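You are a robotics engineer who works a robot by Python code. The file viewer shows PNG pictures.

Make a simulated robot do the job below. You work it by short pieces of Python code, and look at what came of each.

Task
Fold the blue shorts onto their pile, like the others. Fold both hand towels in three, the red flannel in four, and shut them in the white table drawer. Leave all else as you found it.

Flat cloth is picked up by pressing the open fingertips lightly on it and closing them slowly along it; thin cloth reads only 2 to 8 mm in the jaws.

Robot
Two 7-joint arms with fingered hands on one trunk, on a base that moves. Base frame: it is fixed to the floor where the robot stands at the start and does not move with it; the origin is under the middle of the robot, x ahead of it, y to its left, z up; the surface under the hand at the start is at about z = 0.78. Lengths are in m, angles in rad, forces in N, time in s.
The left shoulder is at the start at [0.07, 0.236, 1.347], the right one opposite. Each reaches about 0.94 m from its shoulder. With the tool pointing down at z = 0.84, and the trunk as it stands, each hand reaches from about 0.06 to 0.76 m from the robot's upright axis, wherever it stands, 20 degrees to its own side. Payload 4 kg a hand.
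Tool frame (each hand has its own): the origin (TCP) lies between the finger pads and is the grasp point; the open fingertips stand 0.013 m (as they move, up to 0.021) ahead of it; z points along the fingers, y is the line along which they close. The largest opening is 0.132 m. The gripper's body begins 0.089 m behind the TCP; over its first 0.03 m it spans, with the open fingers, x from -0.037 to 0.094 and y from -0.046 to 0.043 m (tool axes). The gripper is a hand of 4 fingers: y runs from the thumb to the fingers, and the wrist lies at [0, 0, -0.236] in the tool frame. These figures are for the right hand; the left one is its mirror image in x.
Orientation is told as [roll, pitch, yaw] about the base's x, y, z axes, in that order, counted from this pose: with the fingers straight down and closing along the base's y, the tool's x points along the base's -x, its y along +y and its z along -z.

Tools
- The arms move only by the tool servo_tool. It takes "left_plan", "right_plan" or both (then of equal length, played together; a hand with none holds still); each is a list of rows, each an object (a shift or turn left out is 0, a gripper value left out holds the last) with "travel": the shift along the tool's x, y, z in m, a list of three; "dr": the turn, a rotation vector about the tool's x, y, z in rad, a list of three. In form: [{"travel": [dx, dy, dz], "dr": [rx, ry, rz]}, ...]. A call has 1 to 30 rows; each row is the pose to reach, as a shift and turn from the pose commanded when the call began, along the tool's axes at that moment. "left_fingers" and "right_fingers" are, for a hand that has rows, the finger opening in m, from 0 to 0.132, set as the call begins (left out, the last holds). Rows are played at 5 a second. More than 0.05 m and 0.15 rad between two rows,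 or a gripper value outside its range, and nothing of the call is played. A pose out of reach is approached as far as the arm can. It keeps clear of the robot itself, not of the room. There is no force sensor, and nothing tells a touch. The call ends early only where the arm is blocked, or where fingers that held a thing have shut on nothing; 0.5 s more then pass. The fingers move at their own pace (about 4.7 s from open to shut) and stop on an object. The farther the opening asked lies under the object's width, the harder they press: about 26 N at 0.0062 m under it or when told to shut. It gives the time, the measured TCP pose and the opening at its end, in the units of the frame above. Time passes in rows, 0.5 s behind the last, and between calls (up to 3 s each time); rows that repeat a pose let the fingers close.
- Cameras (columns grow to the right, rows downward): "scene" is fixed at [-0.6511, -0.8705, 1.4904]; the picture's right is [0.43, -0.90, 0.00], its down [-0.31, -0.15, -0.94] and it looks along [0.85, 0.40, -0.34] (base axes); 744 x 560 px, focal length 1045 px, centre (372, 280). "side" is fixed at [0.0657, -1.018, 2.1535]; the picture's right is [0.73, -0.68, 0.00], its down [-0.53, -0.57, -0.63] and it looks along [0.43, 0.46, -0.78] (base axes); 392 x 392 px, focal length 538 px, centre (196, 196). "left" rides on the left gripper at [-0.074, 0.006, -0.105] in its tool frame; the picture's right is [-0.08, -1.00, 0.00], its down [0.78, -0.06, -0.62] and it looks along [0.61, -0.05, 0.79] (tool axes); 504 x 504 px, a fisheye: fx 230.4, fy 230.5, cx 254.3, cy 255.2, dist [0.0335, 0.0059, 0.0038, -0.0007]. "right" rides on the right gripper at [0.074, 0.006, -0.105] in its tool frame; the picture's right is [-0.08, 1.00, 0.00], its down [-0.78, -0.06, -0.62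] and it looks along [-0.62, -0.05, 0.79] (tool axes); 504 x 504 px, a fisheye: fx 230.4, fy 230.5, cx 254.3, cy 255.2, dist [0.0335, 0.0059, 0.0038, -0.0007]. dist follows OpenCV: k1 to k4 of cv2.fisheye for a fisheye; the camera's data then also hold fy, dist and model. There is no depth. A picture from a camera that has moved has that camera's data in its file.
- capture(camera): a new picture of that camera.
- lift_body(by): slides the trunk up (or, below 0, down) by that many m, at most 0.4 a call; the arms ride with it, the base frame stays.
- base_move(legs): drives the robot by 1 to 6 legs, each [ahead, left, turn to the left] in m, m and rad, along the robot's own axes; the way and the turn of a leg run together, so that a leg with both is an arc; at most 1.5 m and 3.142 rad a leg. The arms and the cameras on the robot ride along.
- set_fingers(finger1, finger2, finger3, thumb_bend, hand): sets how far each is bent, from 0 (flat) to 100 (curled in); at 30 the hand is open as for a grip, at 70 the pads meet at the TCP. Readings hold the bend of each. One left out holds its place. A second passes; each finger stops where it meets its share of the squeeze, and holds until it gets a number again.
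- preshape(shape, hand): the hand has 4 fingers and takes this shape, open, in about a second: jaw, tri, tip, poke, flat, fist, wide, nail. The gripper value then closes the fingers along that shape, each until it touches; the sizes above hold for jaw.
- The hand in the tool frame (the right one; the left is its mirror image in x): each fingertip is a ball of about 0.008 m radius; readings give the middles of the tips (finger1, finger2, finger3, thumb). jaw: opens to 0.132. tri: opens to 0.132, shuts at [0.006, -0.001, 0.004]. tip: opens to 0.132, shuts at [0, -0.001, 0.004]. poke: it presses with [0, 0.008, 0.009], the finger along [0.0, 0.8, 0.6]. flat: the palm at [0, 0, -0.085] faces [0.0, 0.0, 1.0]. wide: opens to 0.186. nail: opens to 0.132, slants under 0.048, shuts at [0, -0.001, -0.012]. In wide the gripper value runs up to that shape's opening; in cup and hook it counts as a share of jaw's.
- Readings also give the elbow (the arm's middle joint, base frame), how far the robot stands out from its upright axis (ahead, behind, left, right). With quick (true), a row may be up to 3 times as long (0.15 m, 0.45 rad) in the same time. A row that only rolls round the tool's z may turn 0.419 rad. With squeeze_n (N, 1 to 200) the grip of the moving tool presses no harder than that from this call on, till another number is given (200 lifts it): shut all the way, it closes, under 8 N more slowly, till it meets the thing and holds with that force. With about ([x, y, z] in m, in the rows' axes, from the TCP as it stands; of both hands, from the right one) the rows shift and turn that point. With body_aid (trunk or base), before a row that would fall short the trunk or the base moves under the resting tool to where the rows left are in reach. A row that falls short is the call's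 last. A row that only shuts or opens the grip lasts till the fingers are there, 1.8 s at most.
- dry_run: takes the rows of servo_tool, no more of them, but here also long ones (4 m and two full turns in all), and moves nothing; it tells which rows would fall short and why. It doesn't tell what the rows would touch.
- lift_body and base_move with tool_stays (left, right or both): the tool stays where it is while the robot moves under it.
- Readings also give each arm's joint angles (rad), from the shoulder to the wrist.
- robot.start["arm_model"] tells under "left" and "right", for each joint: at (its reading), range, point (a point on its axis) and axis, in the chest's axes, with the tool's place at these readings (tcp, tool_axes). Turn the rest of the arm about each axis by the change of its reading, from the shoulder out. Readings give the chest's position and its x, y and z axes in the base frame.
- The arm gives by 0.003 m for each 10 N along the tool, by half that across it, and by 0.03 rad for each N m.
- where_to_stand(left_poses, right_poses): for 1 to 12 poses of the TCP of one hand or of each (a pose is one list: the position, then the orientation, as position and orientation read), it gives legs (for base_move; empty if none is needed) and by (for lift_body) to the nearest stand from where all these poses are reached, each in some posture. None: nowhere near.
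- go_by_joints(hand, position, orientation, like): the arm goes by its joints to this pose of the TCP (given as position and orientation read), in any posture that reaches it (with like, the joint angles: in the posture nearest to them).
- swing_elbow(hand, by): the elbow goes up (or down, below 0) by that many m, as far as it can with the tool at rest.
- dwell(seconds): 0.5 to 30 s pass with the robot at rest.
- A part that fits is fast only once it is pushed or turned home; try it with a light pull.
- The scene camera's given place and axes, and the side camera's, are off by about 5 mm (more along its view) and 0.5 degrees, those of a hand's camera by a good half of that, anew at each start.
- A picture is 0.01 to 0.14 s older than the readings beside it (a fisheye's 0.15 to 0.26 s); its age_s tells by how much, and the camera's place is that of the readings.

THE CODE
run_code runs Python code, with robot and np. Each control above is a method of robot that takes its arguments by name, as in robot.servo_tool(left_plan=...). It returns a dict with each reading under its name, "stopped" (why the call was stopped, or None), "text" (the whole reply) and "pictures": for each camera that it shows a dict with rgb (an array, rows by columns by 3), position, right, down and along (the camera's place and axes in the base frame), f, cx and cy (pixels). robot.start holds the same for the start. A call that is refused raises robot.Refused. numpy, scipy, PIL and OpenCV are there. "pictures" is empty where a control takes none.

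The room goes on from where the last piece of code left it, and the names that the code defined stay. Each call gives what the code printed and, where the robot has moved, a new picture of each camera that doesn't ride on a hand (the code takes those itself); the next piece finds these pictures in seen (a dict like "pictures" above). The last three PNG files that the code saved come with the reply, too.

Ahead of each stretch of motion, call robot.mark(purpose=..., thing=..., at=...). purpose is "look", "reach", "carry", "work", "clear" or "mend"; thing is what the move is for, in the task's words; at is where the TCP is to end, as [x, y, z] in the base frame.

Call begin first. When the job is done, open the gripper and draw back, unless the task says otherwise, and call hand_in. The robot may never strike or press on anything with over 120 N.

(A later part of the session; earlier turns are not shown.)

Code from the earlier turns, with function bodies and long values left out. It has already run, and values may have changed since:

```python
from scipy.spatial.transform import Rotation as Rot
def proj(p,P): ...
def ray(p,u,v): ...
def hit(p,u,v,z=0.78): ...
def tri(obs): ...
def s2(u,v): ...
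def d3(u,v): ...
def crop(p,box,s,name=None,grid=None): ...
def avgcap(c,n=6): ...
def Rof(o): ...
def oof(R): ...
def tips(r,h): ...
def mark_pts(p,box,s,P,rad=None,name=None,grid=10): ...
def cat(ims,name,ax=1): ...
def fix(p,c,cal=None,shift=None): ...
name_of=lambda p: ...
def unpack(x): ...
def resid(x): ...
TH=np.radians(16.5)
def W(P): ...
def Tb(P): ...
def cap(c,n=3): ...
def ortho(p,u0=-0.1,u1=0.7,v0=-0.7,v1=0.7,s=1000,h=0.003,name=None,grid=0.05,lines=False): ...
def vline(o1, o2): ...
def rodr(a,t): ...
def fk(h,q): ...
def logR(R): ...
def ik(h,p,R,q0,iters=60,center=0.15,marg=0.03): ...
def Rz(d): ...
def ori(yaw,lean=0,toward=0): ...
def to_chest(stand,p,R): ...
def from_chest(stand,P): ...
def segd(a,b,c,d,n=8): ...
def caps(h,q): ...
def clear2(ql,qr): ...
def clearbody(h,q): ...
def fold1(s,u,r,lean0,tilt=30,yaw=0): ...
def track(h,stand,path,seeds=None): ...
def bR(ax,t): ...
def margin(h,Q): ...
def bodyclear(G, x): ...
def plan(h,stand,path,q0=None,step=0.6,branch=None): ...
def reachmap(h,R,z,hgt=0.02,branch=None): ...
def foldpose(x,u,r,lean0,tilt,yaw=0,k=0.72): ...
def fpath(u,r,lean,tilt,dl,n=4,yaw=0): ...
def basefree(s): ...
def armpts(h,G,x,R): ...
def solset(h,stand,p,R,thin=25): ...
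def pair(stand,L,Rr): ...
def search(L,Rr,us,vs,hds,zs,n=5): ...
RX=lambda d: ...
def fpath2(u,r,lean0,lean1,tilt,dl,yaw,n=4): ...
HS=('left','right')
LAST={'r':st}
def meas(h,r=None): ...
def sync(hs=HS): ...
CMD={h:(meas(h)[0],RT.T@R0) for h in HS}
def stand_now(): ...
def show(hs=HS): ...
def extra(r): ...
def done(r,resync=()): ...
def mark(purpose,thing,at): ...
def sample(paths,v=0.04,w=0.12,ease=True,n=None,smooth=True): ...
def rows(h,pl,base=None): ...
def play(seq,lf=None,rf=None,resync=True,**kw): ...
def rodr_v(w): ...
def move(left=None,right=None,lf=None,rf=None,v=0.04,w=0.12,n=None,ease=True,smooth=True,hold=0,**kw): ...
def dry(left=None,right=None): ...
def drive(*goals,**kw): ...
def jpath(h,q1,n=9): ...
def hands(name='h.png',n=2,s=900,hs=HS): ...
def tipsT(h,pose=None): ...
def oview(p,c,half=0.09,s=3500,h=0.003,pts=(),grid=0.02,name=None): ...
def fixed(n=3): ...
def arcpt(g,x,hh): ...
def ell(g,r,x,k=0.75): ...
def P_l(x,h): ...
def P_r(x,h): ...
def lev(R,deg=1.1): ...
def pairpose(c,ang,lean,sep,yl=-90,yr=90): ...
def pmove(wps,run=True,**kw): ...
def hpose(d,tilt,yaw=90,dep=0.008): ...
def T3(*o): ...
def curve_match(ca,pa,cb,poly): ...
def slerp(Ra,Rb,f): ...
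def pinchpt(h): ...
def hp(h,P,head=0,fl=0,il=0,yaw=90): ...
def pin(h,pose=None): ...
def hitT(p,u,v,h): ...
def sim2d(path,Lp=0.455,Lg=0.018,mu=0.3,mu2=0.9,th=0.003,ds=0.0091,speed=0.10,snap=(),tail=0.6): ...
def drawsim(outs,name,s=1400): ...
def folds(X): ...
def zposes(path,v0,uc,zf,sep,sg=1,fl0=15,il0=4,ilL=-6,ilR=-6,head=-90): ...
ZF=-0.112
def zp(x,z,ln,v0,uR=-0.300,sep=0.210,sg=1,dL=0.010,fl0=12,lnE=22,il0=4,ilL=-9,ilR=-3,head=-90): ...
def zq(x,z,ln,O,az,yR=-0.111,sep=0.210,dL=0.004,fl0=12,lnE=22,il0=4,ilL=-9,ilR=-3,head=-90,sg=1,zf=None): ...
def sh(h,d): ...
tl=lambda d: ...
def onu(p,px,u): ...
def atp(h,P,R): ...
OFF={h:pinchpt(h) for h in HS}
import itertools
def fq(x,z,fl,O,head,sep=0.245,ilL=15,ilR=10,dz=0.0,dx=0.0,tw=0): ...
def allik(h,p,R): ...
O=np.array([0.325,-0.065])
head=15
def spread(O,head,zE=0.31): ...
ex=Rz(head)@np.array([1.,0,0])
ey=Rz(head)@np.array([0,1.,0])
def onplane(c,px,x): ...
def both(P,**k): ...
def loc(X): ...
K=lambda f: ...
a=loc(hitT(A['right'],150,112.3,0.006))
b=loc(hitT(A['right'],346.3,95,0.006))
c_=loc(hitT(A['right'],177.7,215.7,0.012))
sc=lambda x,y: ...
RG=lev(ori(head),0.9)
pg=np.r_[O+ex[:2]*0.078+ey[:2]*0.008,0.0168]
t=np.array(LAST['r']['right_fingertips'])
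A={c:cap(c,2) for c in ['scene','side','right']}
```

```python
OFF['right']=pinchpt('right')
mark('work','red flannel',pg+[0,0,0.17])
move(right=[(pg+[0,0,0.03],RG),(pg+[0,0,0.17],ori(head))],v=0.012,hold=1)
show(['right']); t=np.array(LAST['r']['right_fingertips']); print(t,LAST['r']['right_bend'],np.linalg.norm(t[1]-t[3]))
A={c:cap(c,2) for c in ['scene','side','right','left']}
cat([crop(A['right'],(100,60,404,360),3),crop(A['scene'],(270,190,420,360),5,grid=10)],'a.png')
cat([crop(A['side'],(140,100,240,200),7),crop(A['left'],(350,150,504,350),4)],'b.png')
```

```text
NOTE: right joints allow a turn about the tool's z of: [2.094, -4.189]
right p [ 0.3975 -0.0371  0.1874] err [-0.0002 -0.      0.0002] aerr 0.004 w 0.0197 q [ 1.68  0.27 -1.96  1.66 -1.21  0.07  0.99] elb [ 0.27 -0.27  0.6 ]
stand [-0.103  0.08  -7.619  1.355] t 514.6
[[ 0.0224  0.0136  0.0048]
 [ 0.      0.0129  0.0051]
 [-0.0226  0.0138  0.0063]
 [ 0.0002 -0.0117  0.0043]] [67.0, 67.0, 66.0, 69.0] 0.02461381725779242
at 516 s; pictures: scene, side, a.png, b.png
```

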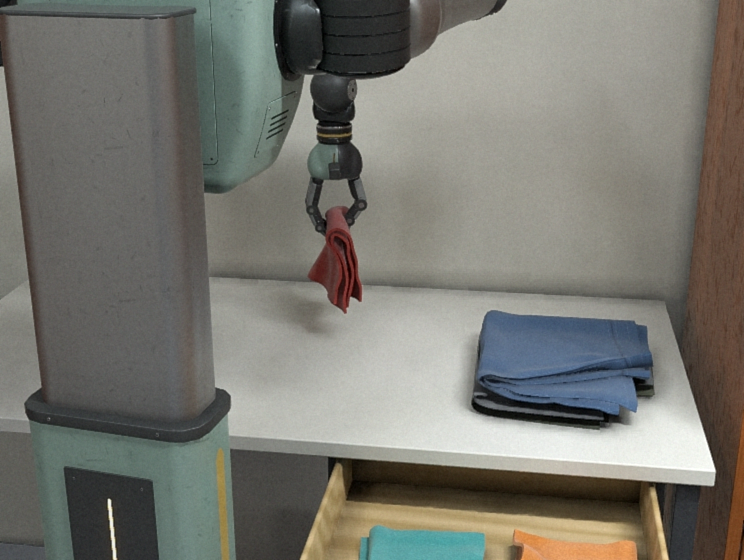

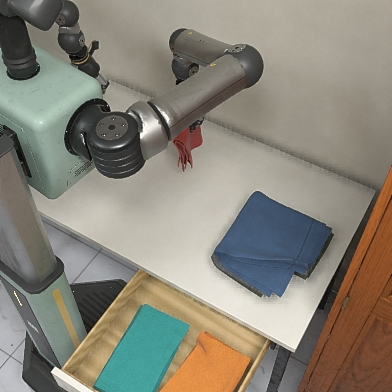

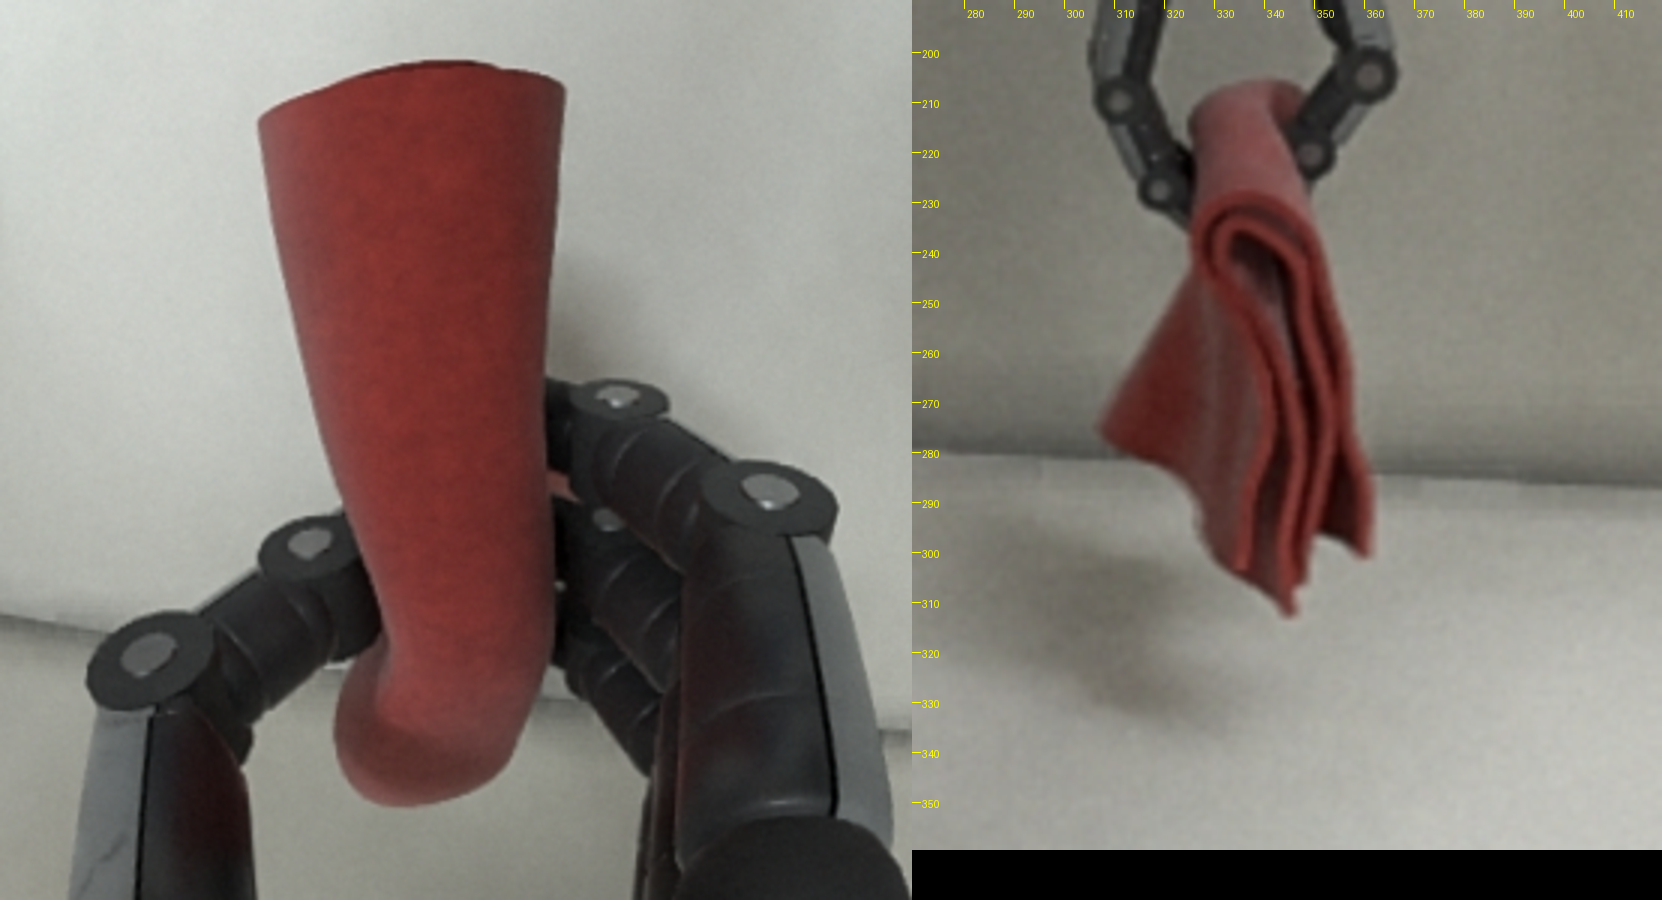

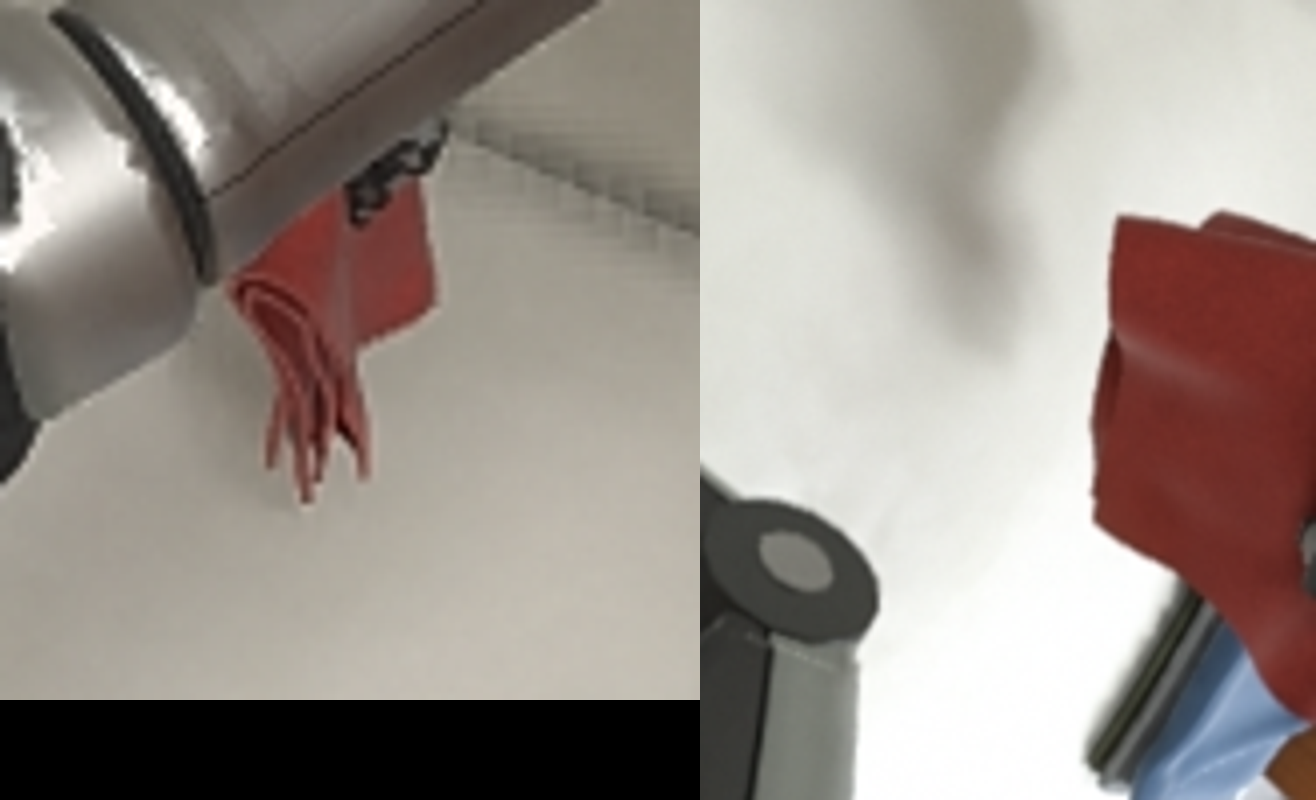

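```python
outs=[]
for Lg,mu in [(0.02,0.8),(0.026,0.8)]:
    path=[(0.03,0.125,15),(0.055,0.105,25),(0.09,0.088,32),(0.115,0.055,38),(0.135,0.03,42)]
    o=sim2d(path,Lp=0.105,Lg=Lg,mu=mu,speed=0.05); outs.append(o); print([round(X[-1,0],3) for X in o])
drawsim(outs,'a.png')
O3=np.array([-0.06,-0.2385,ZF+0.012]); es=Rz(186.3)@np.array([1.,0,0])
def lq(s,h,ln,dy=0): return atp('right',O3+es*s+[0,dy,h],ori(-83.7,ln,6.3))
LP=[lq(0.05,0.26,5),lq(0.03,0.125,15),lq(0.09,0.088,32),lq(0.135,0.03,42),lq(0.19,0.05,42),lq(0.21,0.15,35)]
res=[]
for s0 in itertools.product((-0.138,-0.17,-0.2),(0.092,0.13),(-62,-75,-90),(1.35,1.28,1.2)):
    b1,q1=plan('right',s0,LP,step=0.7)
    b2,q2=plan('right',s0,[hpose(d,17+8*d/0.379,-90) for d in (0.42,0.379,0.3,0.2,0.1,0)],step=0.7)
    res.append((round(min(b1,b2),2),s0,round(b1,2),round(b2,2)))
res.sort(key=lambda r:-r[0])
for r in res[:12]: print(*r)
print([r for r in res if r[1][:3]==(-0.138,0.092,-62)])
```

```text
[0.049, 0.047, 0.047, 0.046, 0.045]
[0.048, 0.045, 0.041, 0.04, 0.04]
0.45 (-0.2, 0.13, -75, 1.35) 0.45 0.46
0.44 (-0.138, 0.13, -90, 1.28) 0.44 0.5
0.43 (-0.17, 0.13, -90, 1.28) 0.43 0.5
0.41 (-0.17, 0.092, -90, 1.28) 0.41 0.5
0.39 (-0.2, 0.092, -75, 1.35) 0.39 0.5
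0.38 (-0.2, 0.13, -90, 1.28) 0.38 0.5
0.37 (-0.138, 0.13, -90, 1.2) 0.37 0.5
0.37 (-0.17, 0.13, -90, 1.2) 0.37 0.5
0.37 (-0.2, 0.13, -90, 1.2) 0.37 0.5
0.36 (-0.2, 0.092, -90, 1.28) 0.36 0.5
0.36 (-0.2, 0.13, -75, 1.28) 0.36 0.5
0.34 (-0.138, 0.092, -90, 1.28) 0.34 0.5
[(-1, (-0.138, 0.092, -62, 1.28), -1, 0.5), (-1, (-0.138, 0.092, -62, 1.2), -1, 0.5), (-2.0, (-0.138, 0.092, -62, 1.35), -2.0, 0.36)]
at 516 s; pictures: a.png
```

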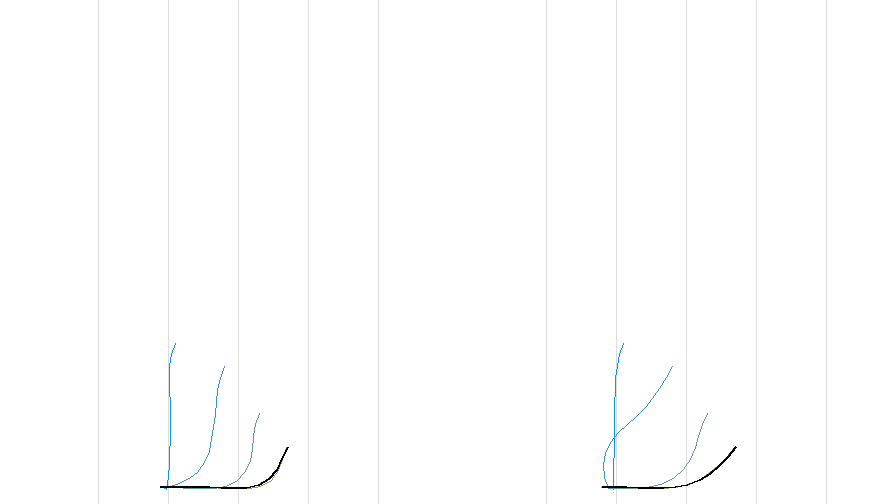

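```python
SD=(-0.2,0.125,-75)
pT,RT=lq(0.045,0.29,12)
u0,v0,h0,_=stand_now(); rel=Rz(-SD[2])@(pT-[SD[0],SD[1],0]); pN=np.array([u0,v0,0])+Rz(h0)@rel; RN=Rz(h0-SD[2])@RT
print(pN,basefree(SD[:2]))
r=dry(right=[(pN,RN)]); ok='every row is in reach' in (r if isinstance(r,str) else r['text']); print(ok)
if ok:
    mark('carry','red flannel',pT)
    move(right=[(pN,RN)],v=0.025,w=0.1)
    drive(SD); show()
    A={c:cap(c,2) for c in ['scene','side','right','left']}
    cat([crop(A['right'],(0,0,504,504),1),crop(A['left'],(0,0,504,504),1),ortho(A['right'],-0.38,0.02,-0.56,-0.08,1260,ZF+0.012)],'a.png')
```

```text
[ 0.4368 -0.3315  0.1942] 0.17539588443120507
NOTE: every row is in reach | right fingertips at the last pose, as now bent (base frame): [[0.966, -0.348, 0.972], [0.989, -0.349, 0.972], [1.012, -0.348, 0.971], [0.989, -0.374, 0.967]]
True
NOTE: right joints allow a turn about the tool's z of: [2.443, -3.84]
left p [ 0.3613  0.3577 -0.1385] err [-0.0186  0.0582 -0.348 ] aerr 2.981 w 0.0312 q [ 1.88  1.01 -2.17  2.28 -1.14 -0.35 -1.73] elb [ 0.59  0.26 -0.58]
right p [-0.2497  0.5185 -0.0878] err [-0.6865  0.85   -0.282 ] aerr 2.983 w 0.0199 q [ 1.69  0.88 -2.01  1.42 -1.09  0.28  0.72] elb [-0.41  0.34 -0.53]
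stand [ 0.061 -0.275 -7.619  1.354] t 519.0
Traceback (most recent call last):
  File "code230", line 8, in <module>
    move(right=[(pN,RN)],v=0.025,w=0.1)
    ~~~~^^^^^^^^^^^^^^^^^^^^^^^^^^^^^^^
  File "code20", line 63, in move
    return play(seq,lf,rf,**kw)
  File "code20", line 54, in play
    show(); sync(list(seq)); raise RuntimeError('fell short / stopped: %s'%r.get('stopped'))
                             ^^^^^^^^^^^^^^^^^^^^^^^^^^^^^^^^^^^^^^^^^^^^^^^^^^^^^^^^^^^^^^^
RuntimeError: fell short / stopped: None
at 519 s; pictures: scene, side
```

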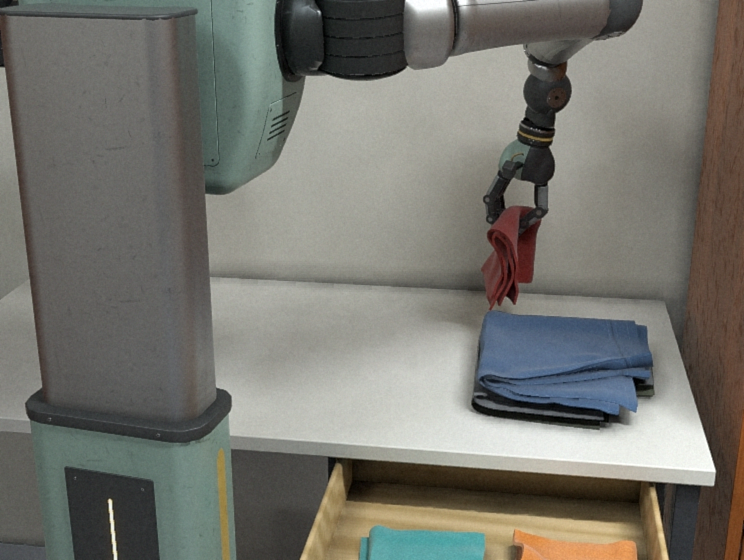

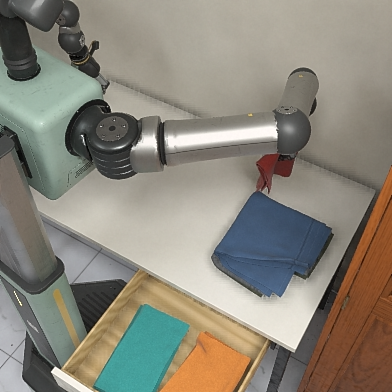

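```python
RT=Rot.from_euler('z',TH).as_matrix()
sync(HS); show()
t=np.array(LAST['r']['right_fingertips']); print(np.linalg.norm(t[1]-t[3]))
print(np.degrees(np.linalg.norm(logR(CMD['right'][1]@RN.T))))
A={c:cap(c,2) for c in ['scene','side','right']}
cat([crop(A['scene'],(450,180,680,440),3),crop(A['right'],(0,0,504,504),1),crop(A['side'],(200,130,350,310),4)],'a.png')
```

```text
left p [0.38   0.2988 0.2098] err [0. 0. 0.] aerr 0.0 w 0.0312 q [ 1.88  1.01 -2.17  2.28 -1.14 -0.35 -1.73] elb [0.24 0.56 0.62]
right p [ 0.437  -0.3323  0.1937] err [0. 0. 0.] aerr 0.0 w 0.0199 q [ 1.69  0.88 -2.01  1.42 -1.09  0.28  0.72] elb [ 0.14 -0.44  0.59]
stand [-0.103  0.08  -7.619  1.354] t 519.0
0.025739852369429005
0.38783320190654336
at 520 s; pictures: a.png
```

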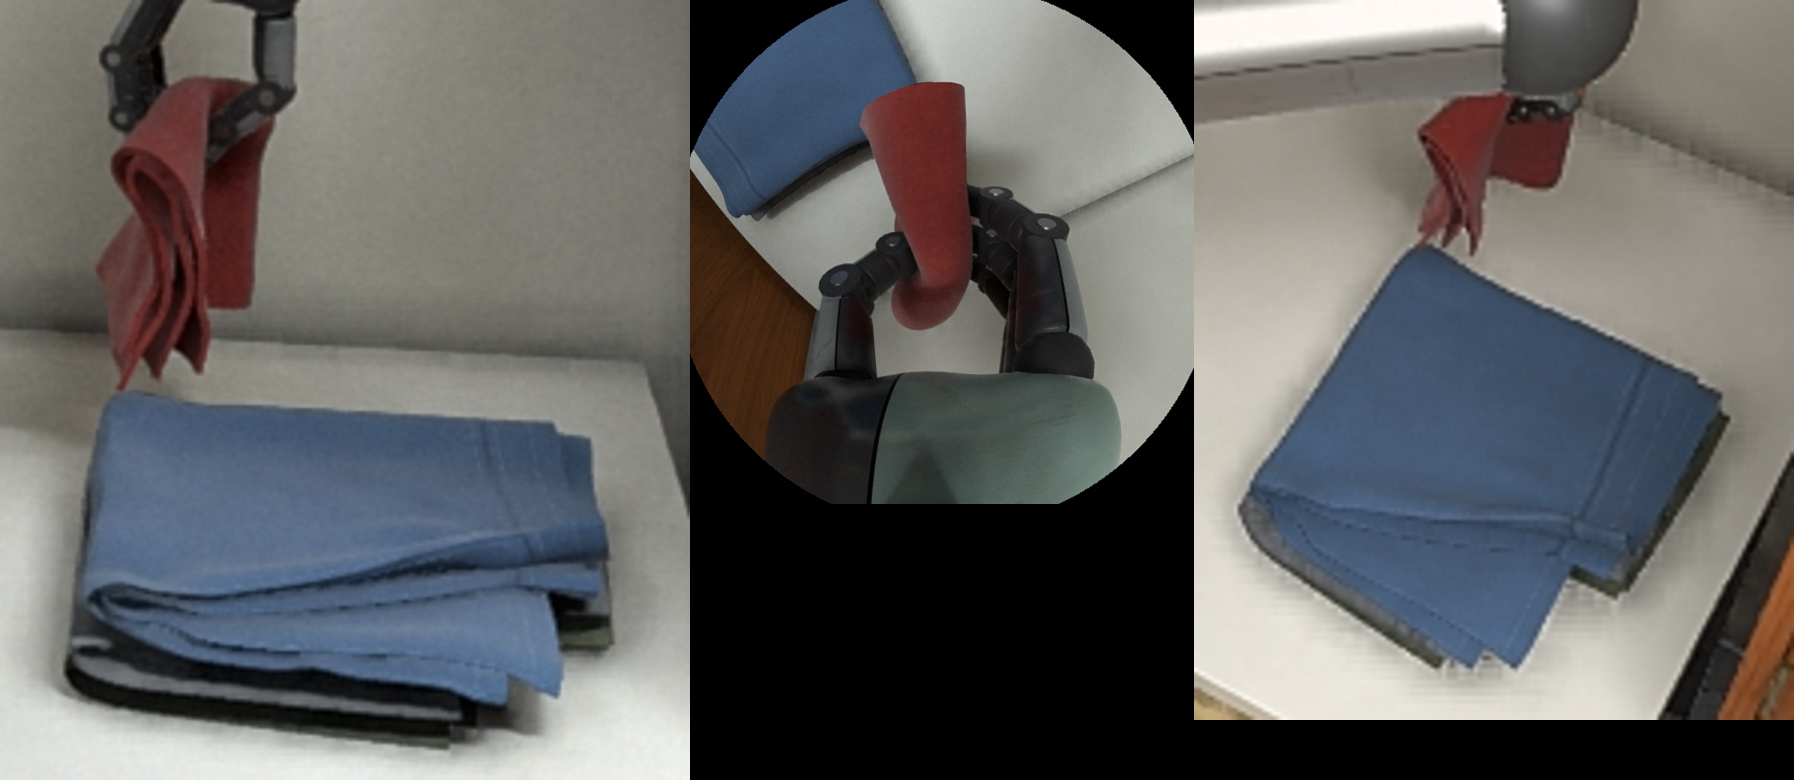

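```python
pTg,RTg=lq(0.065,0.30,12)
u0,v0,h0,_=stand_now(); rel=Rz(-SD[2])@(pTg-[SD[0],SD[1],0]); pN=np.array([u0,v0,0])+Rz(h0)@rel; RN=Rz(h0-SD[2])@RTg
print(pN); assert abs(u0+0.103)<0.01 and np.linalg.norm(pN[:2]-[0.28,0.01])<0.04
r=dry(right=[(pN,RN)]); ok='every row is in reach' in (r if isinstance(r,str) else r['text']); print(ok)
if ok:
    mark('carry','red flannel',pTg)
    move(right=[(pN,RN)],v=0.03,w=0.1)
    drive(SD); show()
    t=np.array(LAST['r']['right_fingertips']); print(np.linalg.norm(t[1]-t[3]))
    A={c:cap(c,2) for c in ['scene','side','right','left']}
    cat([crop(A['right'],(0,0,504,504),1),crop(A['left'],(0,0,504,504),1),ortho(A['right'],-0.38,0.02,-0.56,-0.08,1260,ZF+0.012)],'a.png')
```

```text
[0.2676 0.0047 0.2042]
NOTE: every row is in reach | right fingertips at the last pose, as now bent (base frame): [[0.708, -0.073, 0.982], [0.731, -0.074, 0.982], [0.754, -0.073, 0.981], [0.731, -0.1, 0.978]]
True
NOTE: right joints allow a turn about the tool's z of: [1.222, -4.887]
left p [ 0.1877 -0.2328  0.209 ] err [0. 0. 0.] aerr 0.0 w 0.0312 q [ 1.87  1.01 -2.17  2.28 -1.14 -0.35 -1.74] elb [ 0.37 -0.    0.62]
right p [-0.1275 -0.2421  0.2041] err [0. 0. 0.] aerr 0.0 w 0.0202 q [ 1.6   0.46 -1.83  2.2  -1.15 -0.18  1.84] elb [-0.45 -0.35  0.58]
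stand [ -0.2     0.129 -75.228   1.355] t 526.7
0.026023450962545304
at 528 s; pictures: scene, side, a.png
```

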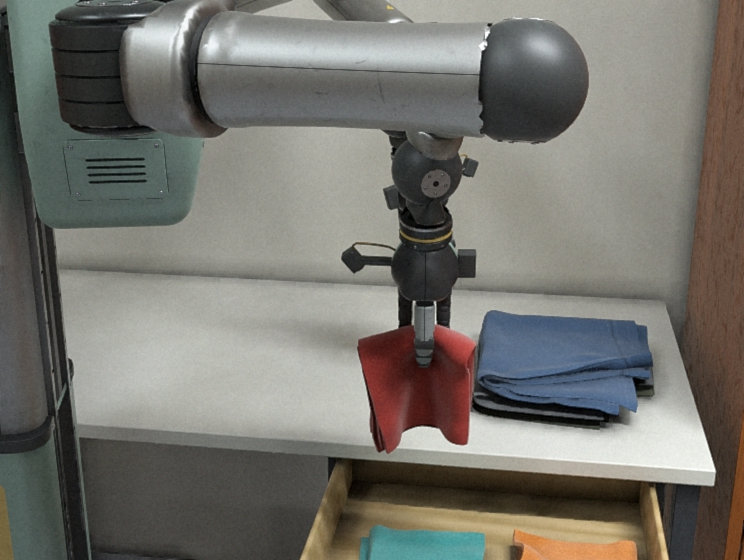

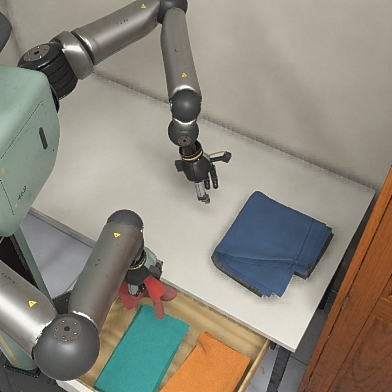

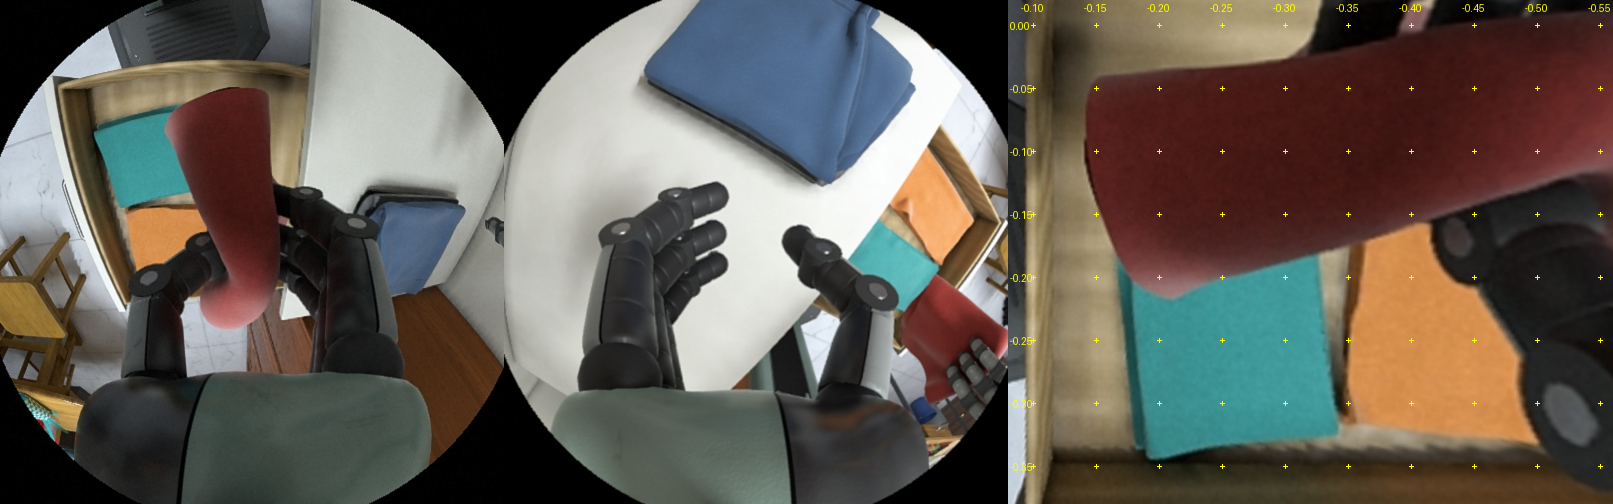

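```python
cat([crop(A['scene'],(340,310,500,470),5,grid=20),crop(A['side'],(105,250,195,340),8,grid=10)],'a.png')
print(pin('right'))
for nm,s in [('Lc',(381,453)),('Rc',(466,444)),('mid',(422,426)),('topL',(359,341)),('topR',(476,342))]:
    print(nm,onu(A['scene'],s,-0.135).round(3))
```

```text
[-0.125  -0.2416  0.1999]
Lc [-0.135 -0.193  0.063]
Rc [-0.135 -0.298  0.085]
mid [-0.135 -0.243  0.105]
topL [-0.135 -0.165  0.213]
topR [-0.135 -0.305  0.221]
at 528 s; pictures: a.png
```

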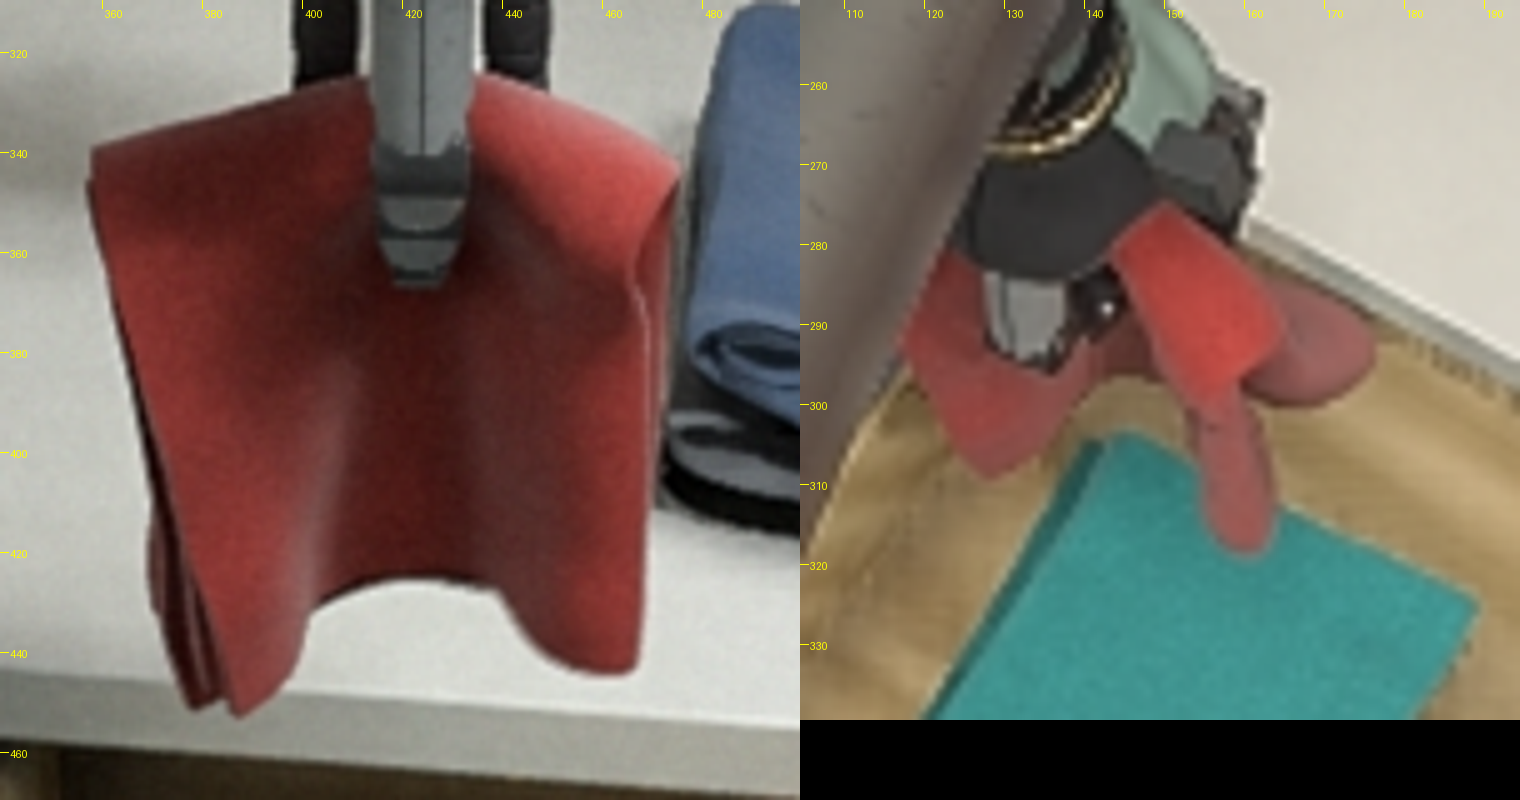

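```python
OFF['right']=pinchpt('right')
w=[lq(0.04,0.22,32,-0.003),lq(0.015,0.15,52,-0.005)]
rest=[lq(0.09,0.10,52),lq(0.125,0.045,50),lq(0.16,0.03,45),lq(0.21,0.055,40),lq(0.22,0.15,30)]
r=dry(right=w+rest); ok='every row is in reach' in (r if isinstance(r,str) else r['text']); print(ok)
if ok:
    mark('carry','red flannel',rest[2][0])
    move(right=w,v=0.018,w=0.08,hold=1); show(['right'])
    A={c:cap(c,2) for c in ['scene','side','right','left']}
    cat([crop(A['scene'],(330,400,510,560),4,grid=20),crop(A['side'],(90,270,210,392),5,grid=10),crop(A['right'],(0,0,504,504),1)],'a.png')
    crop(A['left'],(300,150,504,400),4,'b.png')
```

```text
NOTE: every row is in reach | right fingertips at the last pose, as now bent (base frame): [[0.286, -0.474, 0.837], [0.294, -0.496, 0.836], [0.305, -0.516, 0.836], [0.274, -0.504, 0.824]]
True
NOTE: right joints allow a turn about the tool's z of: [2.443, -4.014]
right p [-0.0787 -0.2456  0.0542] err [-0.0001  0.0001  0.0001] aerr 0.002 w 0.0197 q [ 0.96  0.75 -1.92  1.83 -0.1  -0.06  0.82] elb [-0.56 -0.27  0.41]
stand [ -0.2     0.129 -75.228   1.355] t 531.7
at 532 s; pictures: scene, side, a.png, b.png
```

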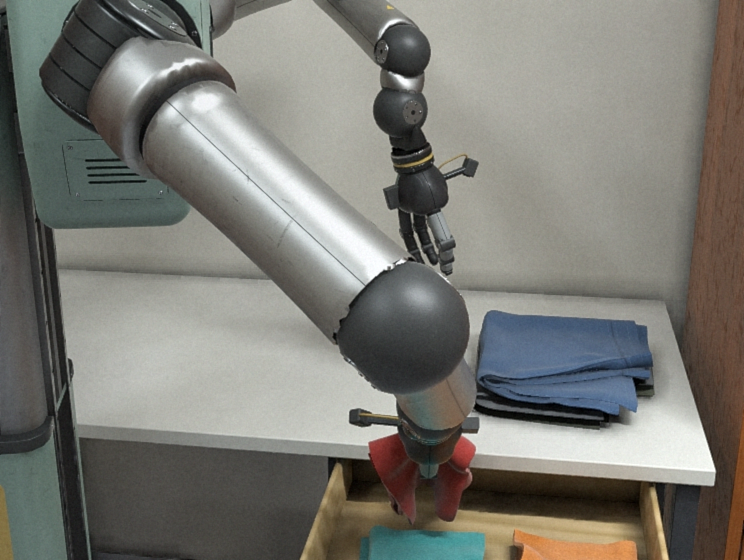

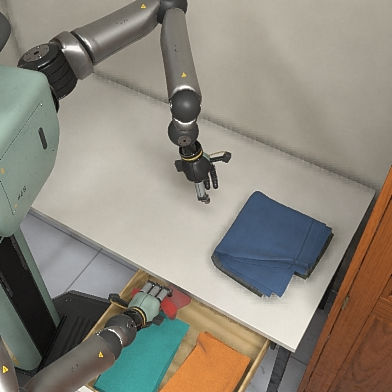

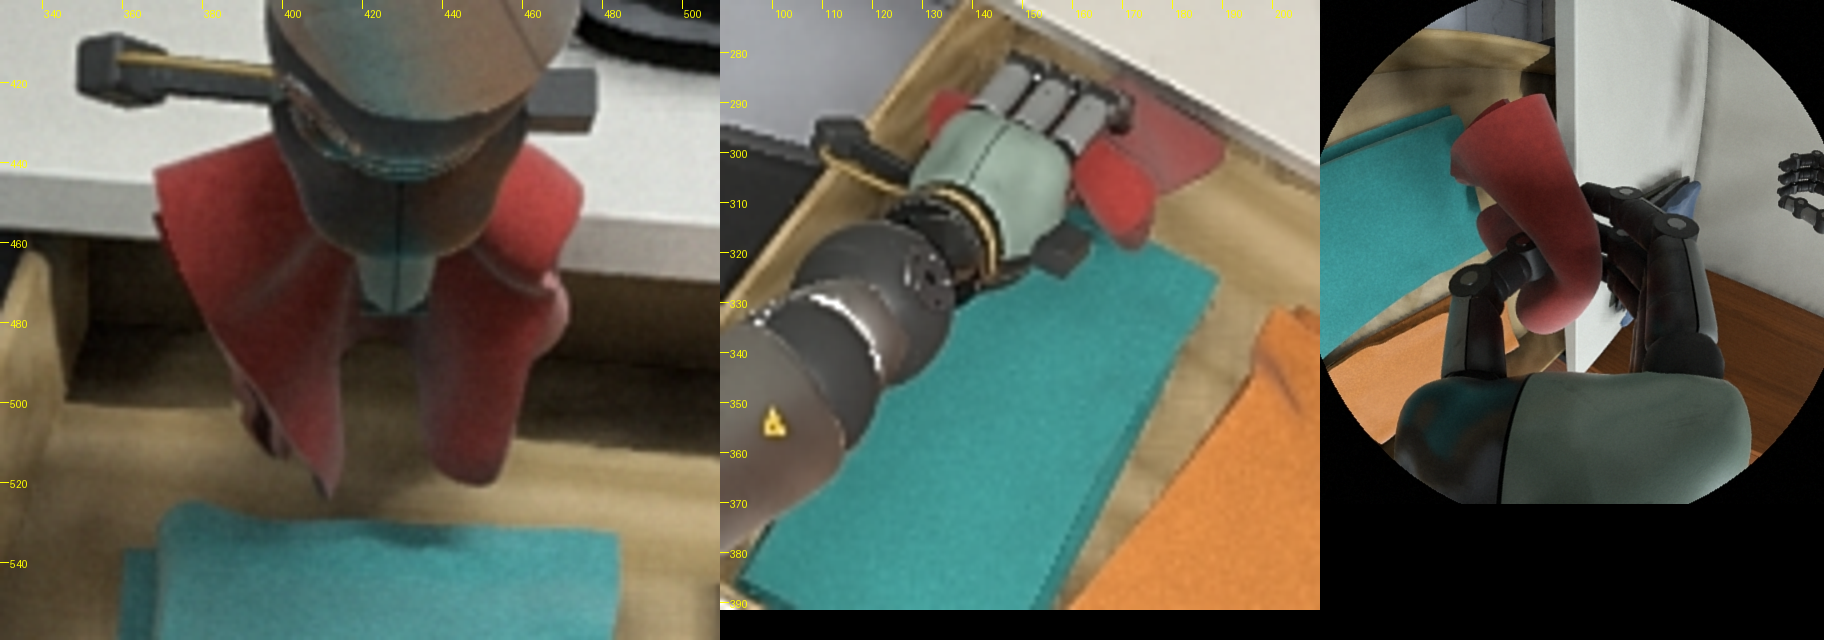

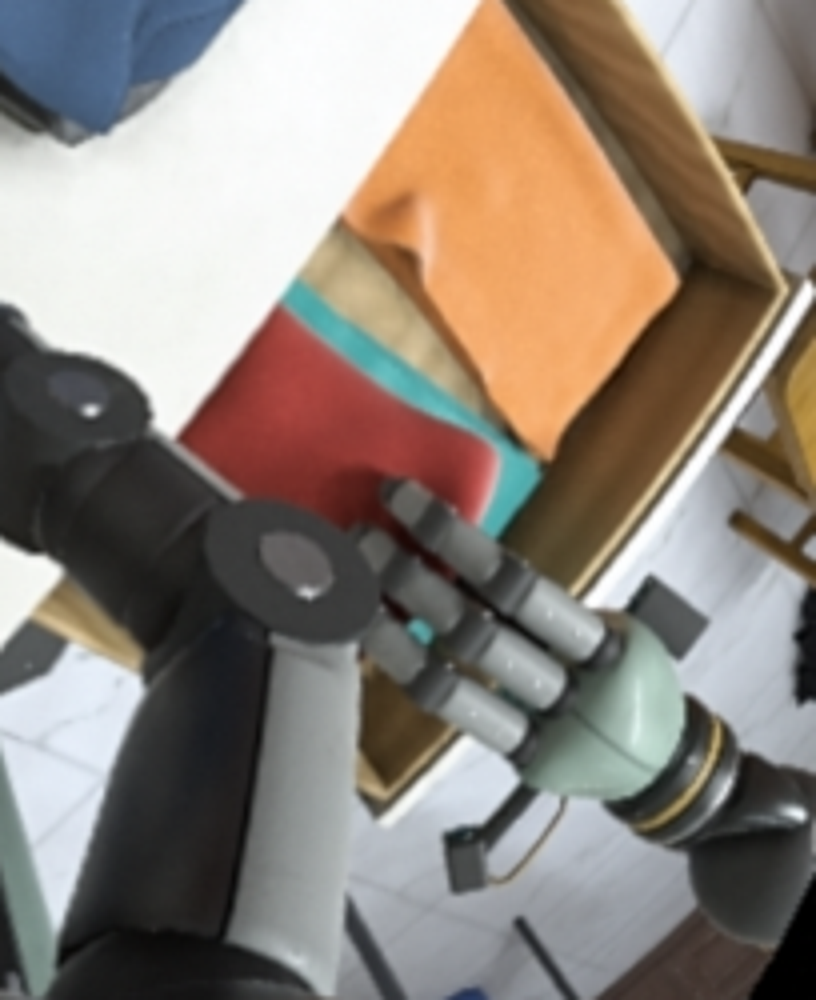

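```python
def lq(s,h,ln,dy=0,yaw=96.3): return atp('right',O3+es*s+[0,dy,h],ori(yaw,ln,6.3))
w=[lq(0.05,0.20,22,0,-70),lq(0.06,0.22,10,0,-15),lq(0.06,0.22,10,0,40),lq(0.05,0.20,22,0,88),lq(0.02,0.155,48,-0.003)]
rest=[lq(0.09,0.10,52),lq(0.125,0.045,50),lq(0.16,0.03,45),lq(0.21,0.055,40),lq(0.22,0.15,30)]
r=dry(right=w+rest); ok='every row is in reach' in (r if isinstance(r,str) else r['text']); print(ok)
if ok:
    mark('mend','red flannel',w[-1][0])
    move(right=w,v=0.02,w=0.125,hold=2); show(['right'])
    t=np.array(LAST['r']['right_fingertips']); print(np.linalg.norm(t[1]-t[3]))
```

```text
NOTE: right hand would fall short: row 10 (row 10: joint 5, 7 at its end (1 is at the shoulder); short by 0.082 m and 0.209 rad; another posture of the arm reaches the last pose; with body_aid the robot looks for a place from which the rows are in reach) | right fingertips at the last pose, as now bent (base frame): [[0.281, -0.526, 0.822], [0.273, -0.504, 0.822], [0.263, -0.484, 0.821], [0.292, -0.496, 0.836]]
False
at 532 s; pictures: scene, side
```

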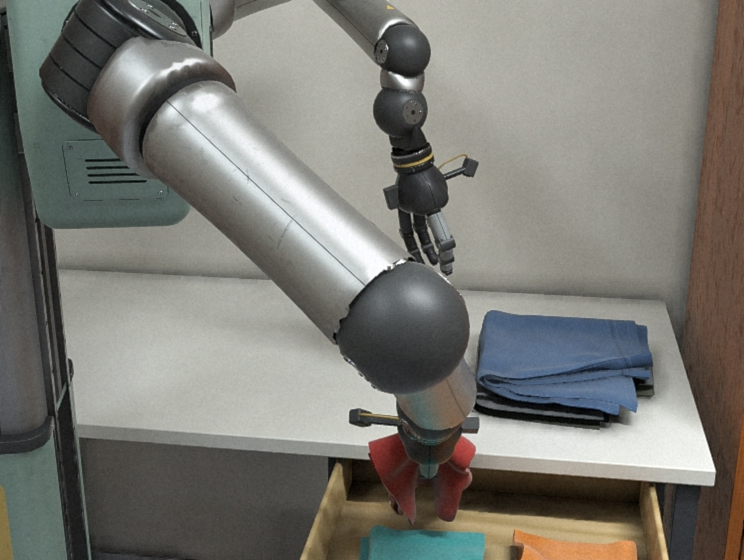

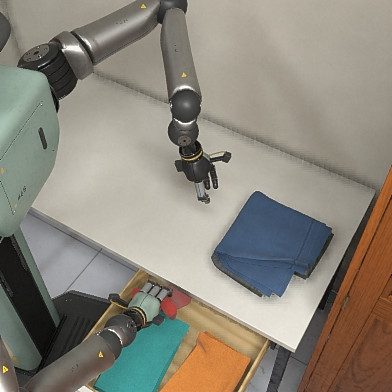

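```python
A={c:cap(c,2) for c in ['scene','side','right','left']}
cat([crop(A['scene'],(330,400,510,560),4,grid=20),crop(A['side'],(90,270,210,392),5,grid=10),crop(A['right'],(0,0,504,504),1)],'a.png')
crop(A['left'],(300,150,504,400),4,'b.png')
```

```text
at 532 s; pictures: a.png, b.png
```

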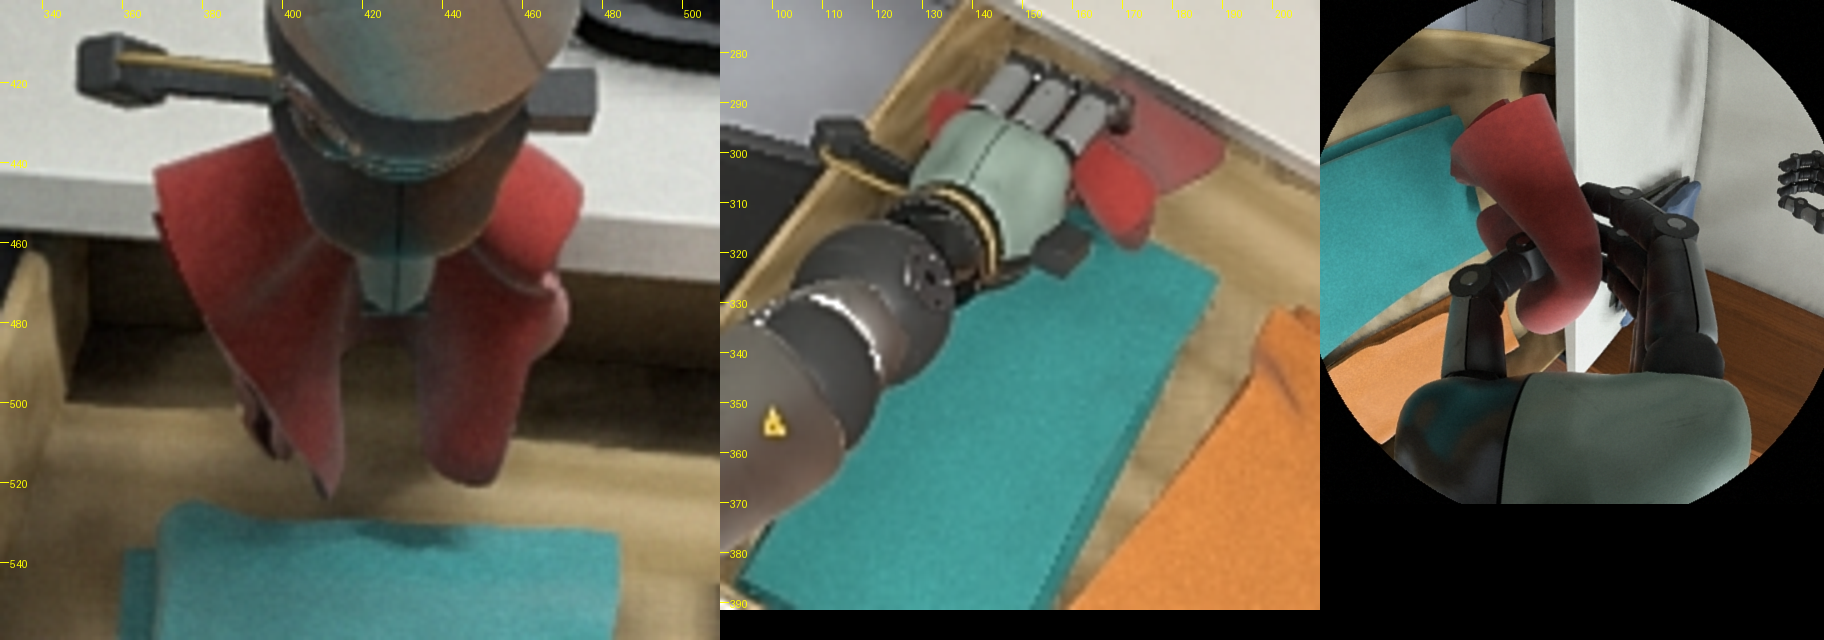

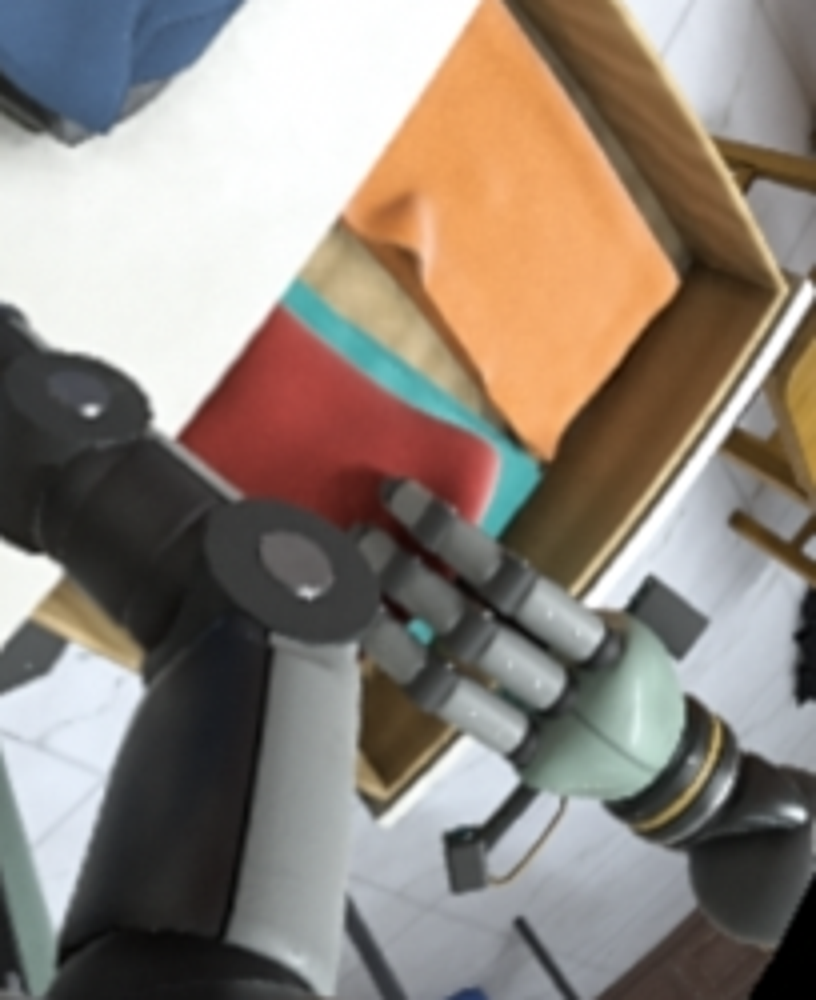

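```python
qR=np.array(LAST['r']['right_joint angles']); st=tuple(stand_now())
rest=[lq(0.09,0.10,52),lq(0.125,0.045,50),lq(0.16,0.03,45),lq(0.21,0.055,42),lq(0.225,0.10,45,0,80),lq(0.25,0.16,50,0,30)]
b,qs=plan('right',st,[CMD['right']]+w+rest,q0=qR,step=1.3); print(b); print(qs.round(2))
r=dry(right=w+rest); ok='every row is in reach' in (r if isinstance(r,str) else r['text']); print(ok)
```

```text
0.4819673725881577
[[ 0.64  0.77 -1.46  1.81 -0.39 -0.08  0.65]
 [ 1.23  0.59 -1.79  2.03 -0.9  -0.4   1.15]
 [ 1.57  0.34 -2.06  2.03 -0.95 -0.25  0.55]
 [ 1.57  0.34 -2.07  2.03 -0.94 -0.25 -0.41]
 [ 1.23  0.59 -1.8   2.03 -0.89 -0.4  -1.61]
 [ 0.96  0.75 -1.86  1.86 -0.22 -0.13 -2.3 ]
 [ 0.78  0.86 -1.81  1.71 -0.13  0.12 -2.5 ]
 [ 0.79  0.81 -1.94  1.54 -0.02  0.21 -2.5 ]
 [ 0.82  0.84 -1.99  1.54 -0.05  0.18 -2.5 ]
 [ 0.93  0.96 -2.08  1.65 -0.08  0.17 -2.5 ]
 [ 0.83  1.12 -1.84  1.76 -0.22  0.21 -2.3 ]
 [ 0.3   1.25 -1.09  1.86 -0.51  0.3  -1.55]]
NOTE: every row is in reach | right fingertips at the last pose, as now bent (base frame): [[0.238, -0.515, 0.819], [0.249, -0.501, 0.835], [0.257, -0.487, 0.851], [0.262, -0.52, 0.844]]
True
at 532 s; pictures: scene, side
```

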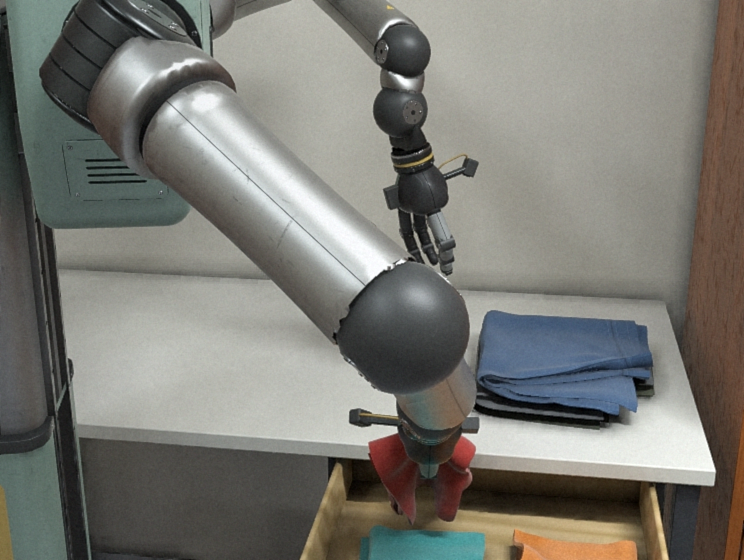

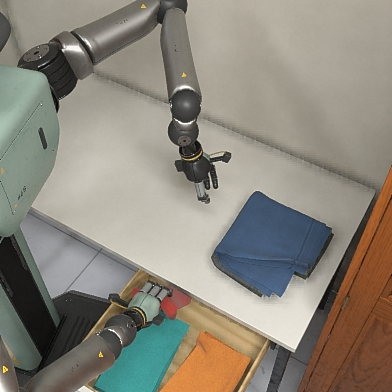

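```python
w[-1]=lq(0.02,0.155,38,-0.003); w[-2]=lq(0.05,0.20,18,0,88)
mark('mend','red flannel',w[-1][0])
move(right=w,v=0.02,w=0.125,hold=2); show(['right'])
t=np.array(LAST['r']['right_fingertips']); print(np.linalg.norm(t[1]-t[3]))
A={c:cap(c,3) for c in ['scene','side','right','left']}
cat([crop(A['scene'],(330,400,510,560),4,grid=20),crop(A['side'],(90,270,210,392),5,grid=10),crop(A['right'],(0,0,504,504),1)],'a.png')
crop(A['left'],(300,150,504,400),4,'b.png')
```

```text
NOTE: right joints allow a turn about the tool's z of: [2.967, -3.316]
NOTE: right joints allow a turn about the tool's z of: [5.411, -1.047]
right p [-0.0844 -0.244   0.0583] err [-0.0002 -0.     -0.0001] aerr 0.003 w 0.0211 q [ 1.27  0.6  -2.18  1.93 -0.21 -0.26 -2.02] elb [-0.5  -0.32  0.47]
stand [ -0.2     0.129 -75.228   1.354] t 539.5
0.02481813852810077
at 541 s; pictures: scene, side, a.png, b.png
```

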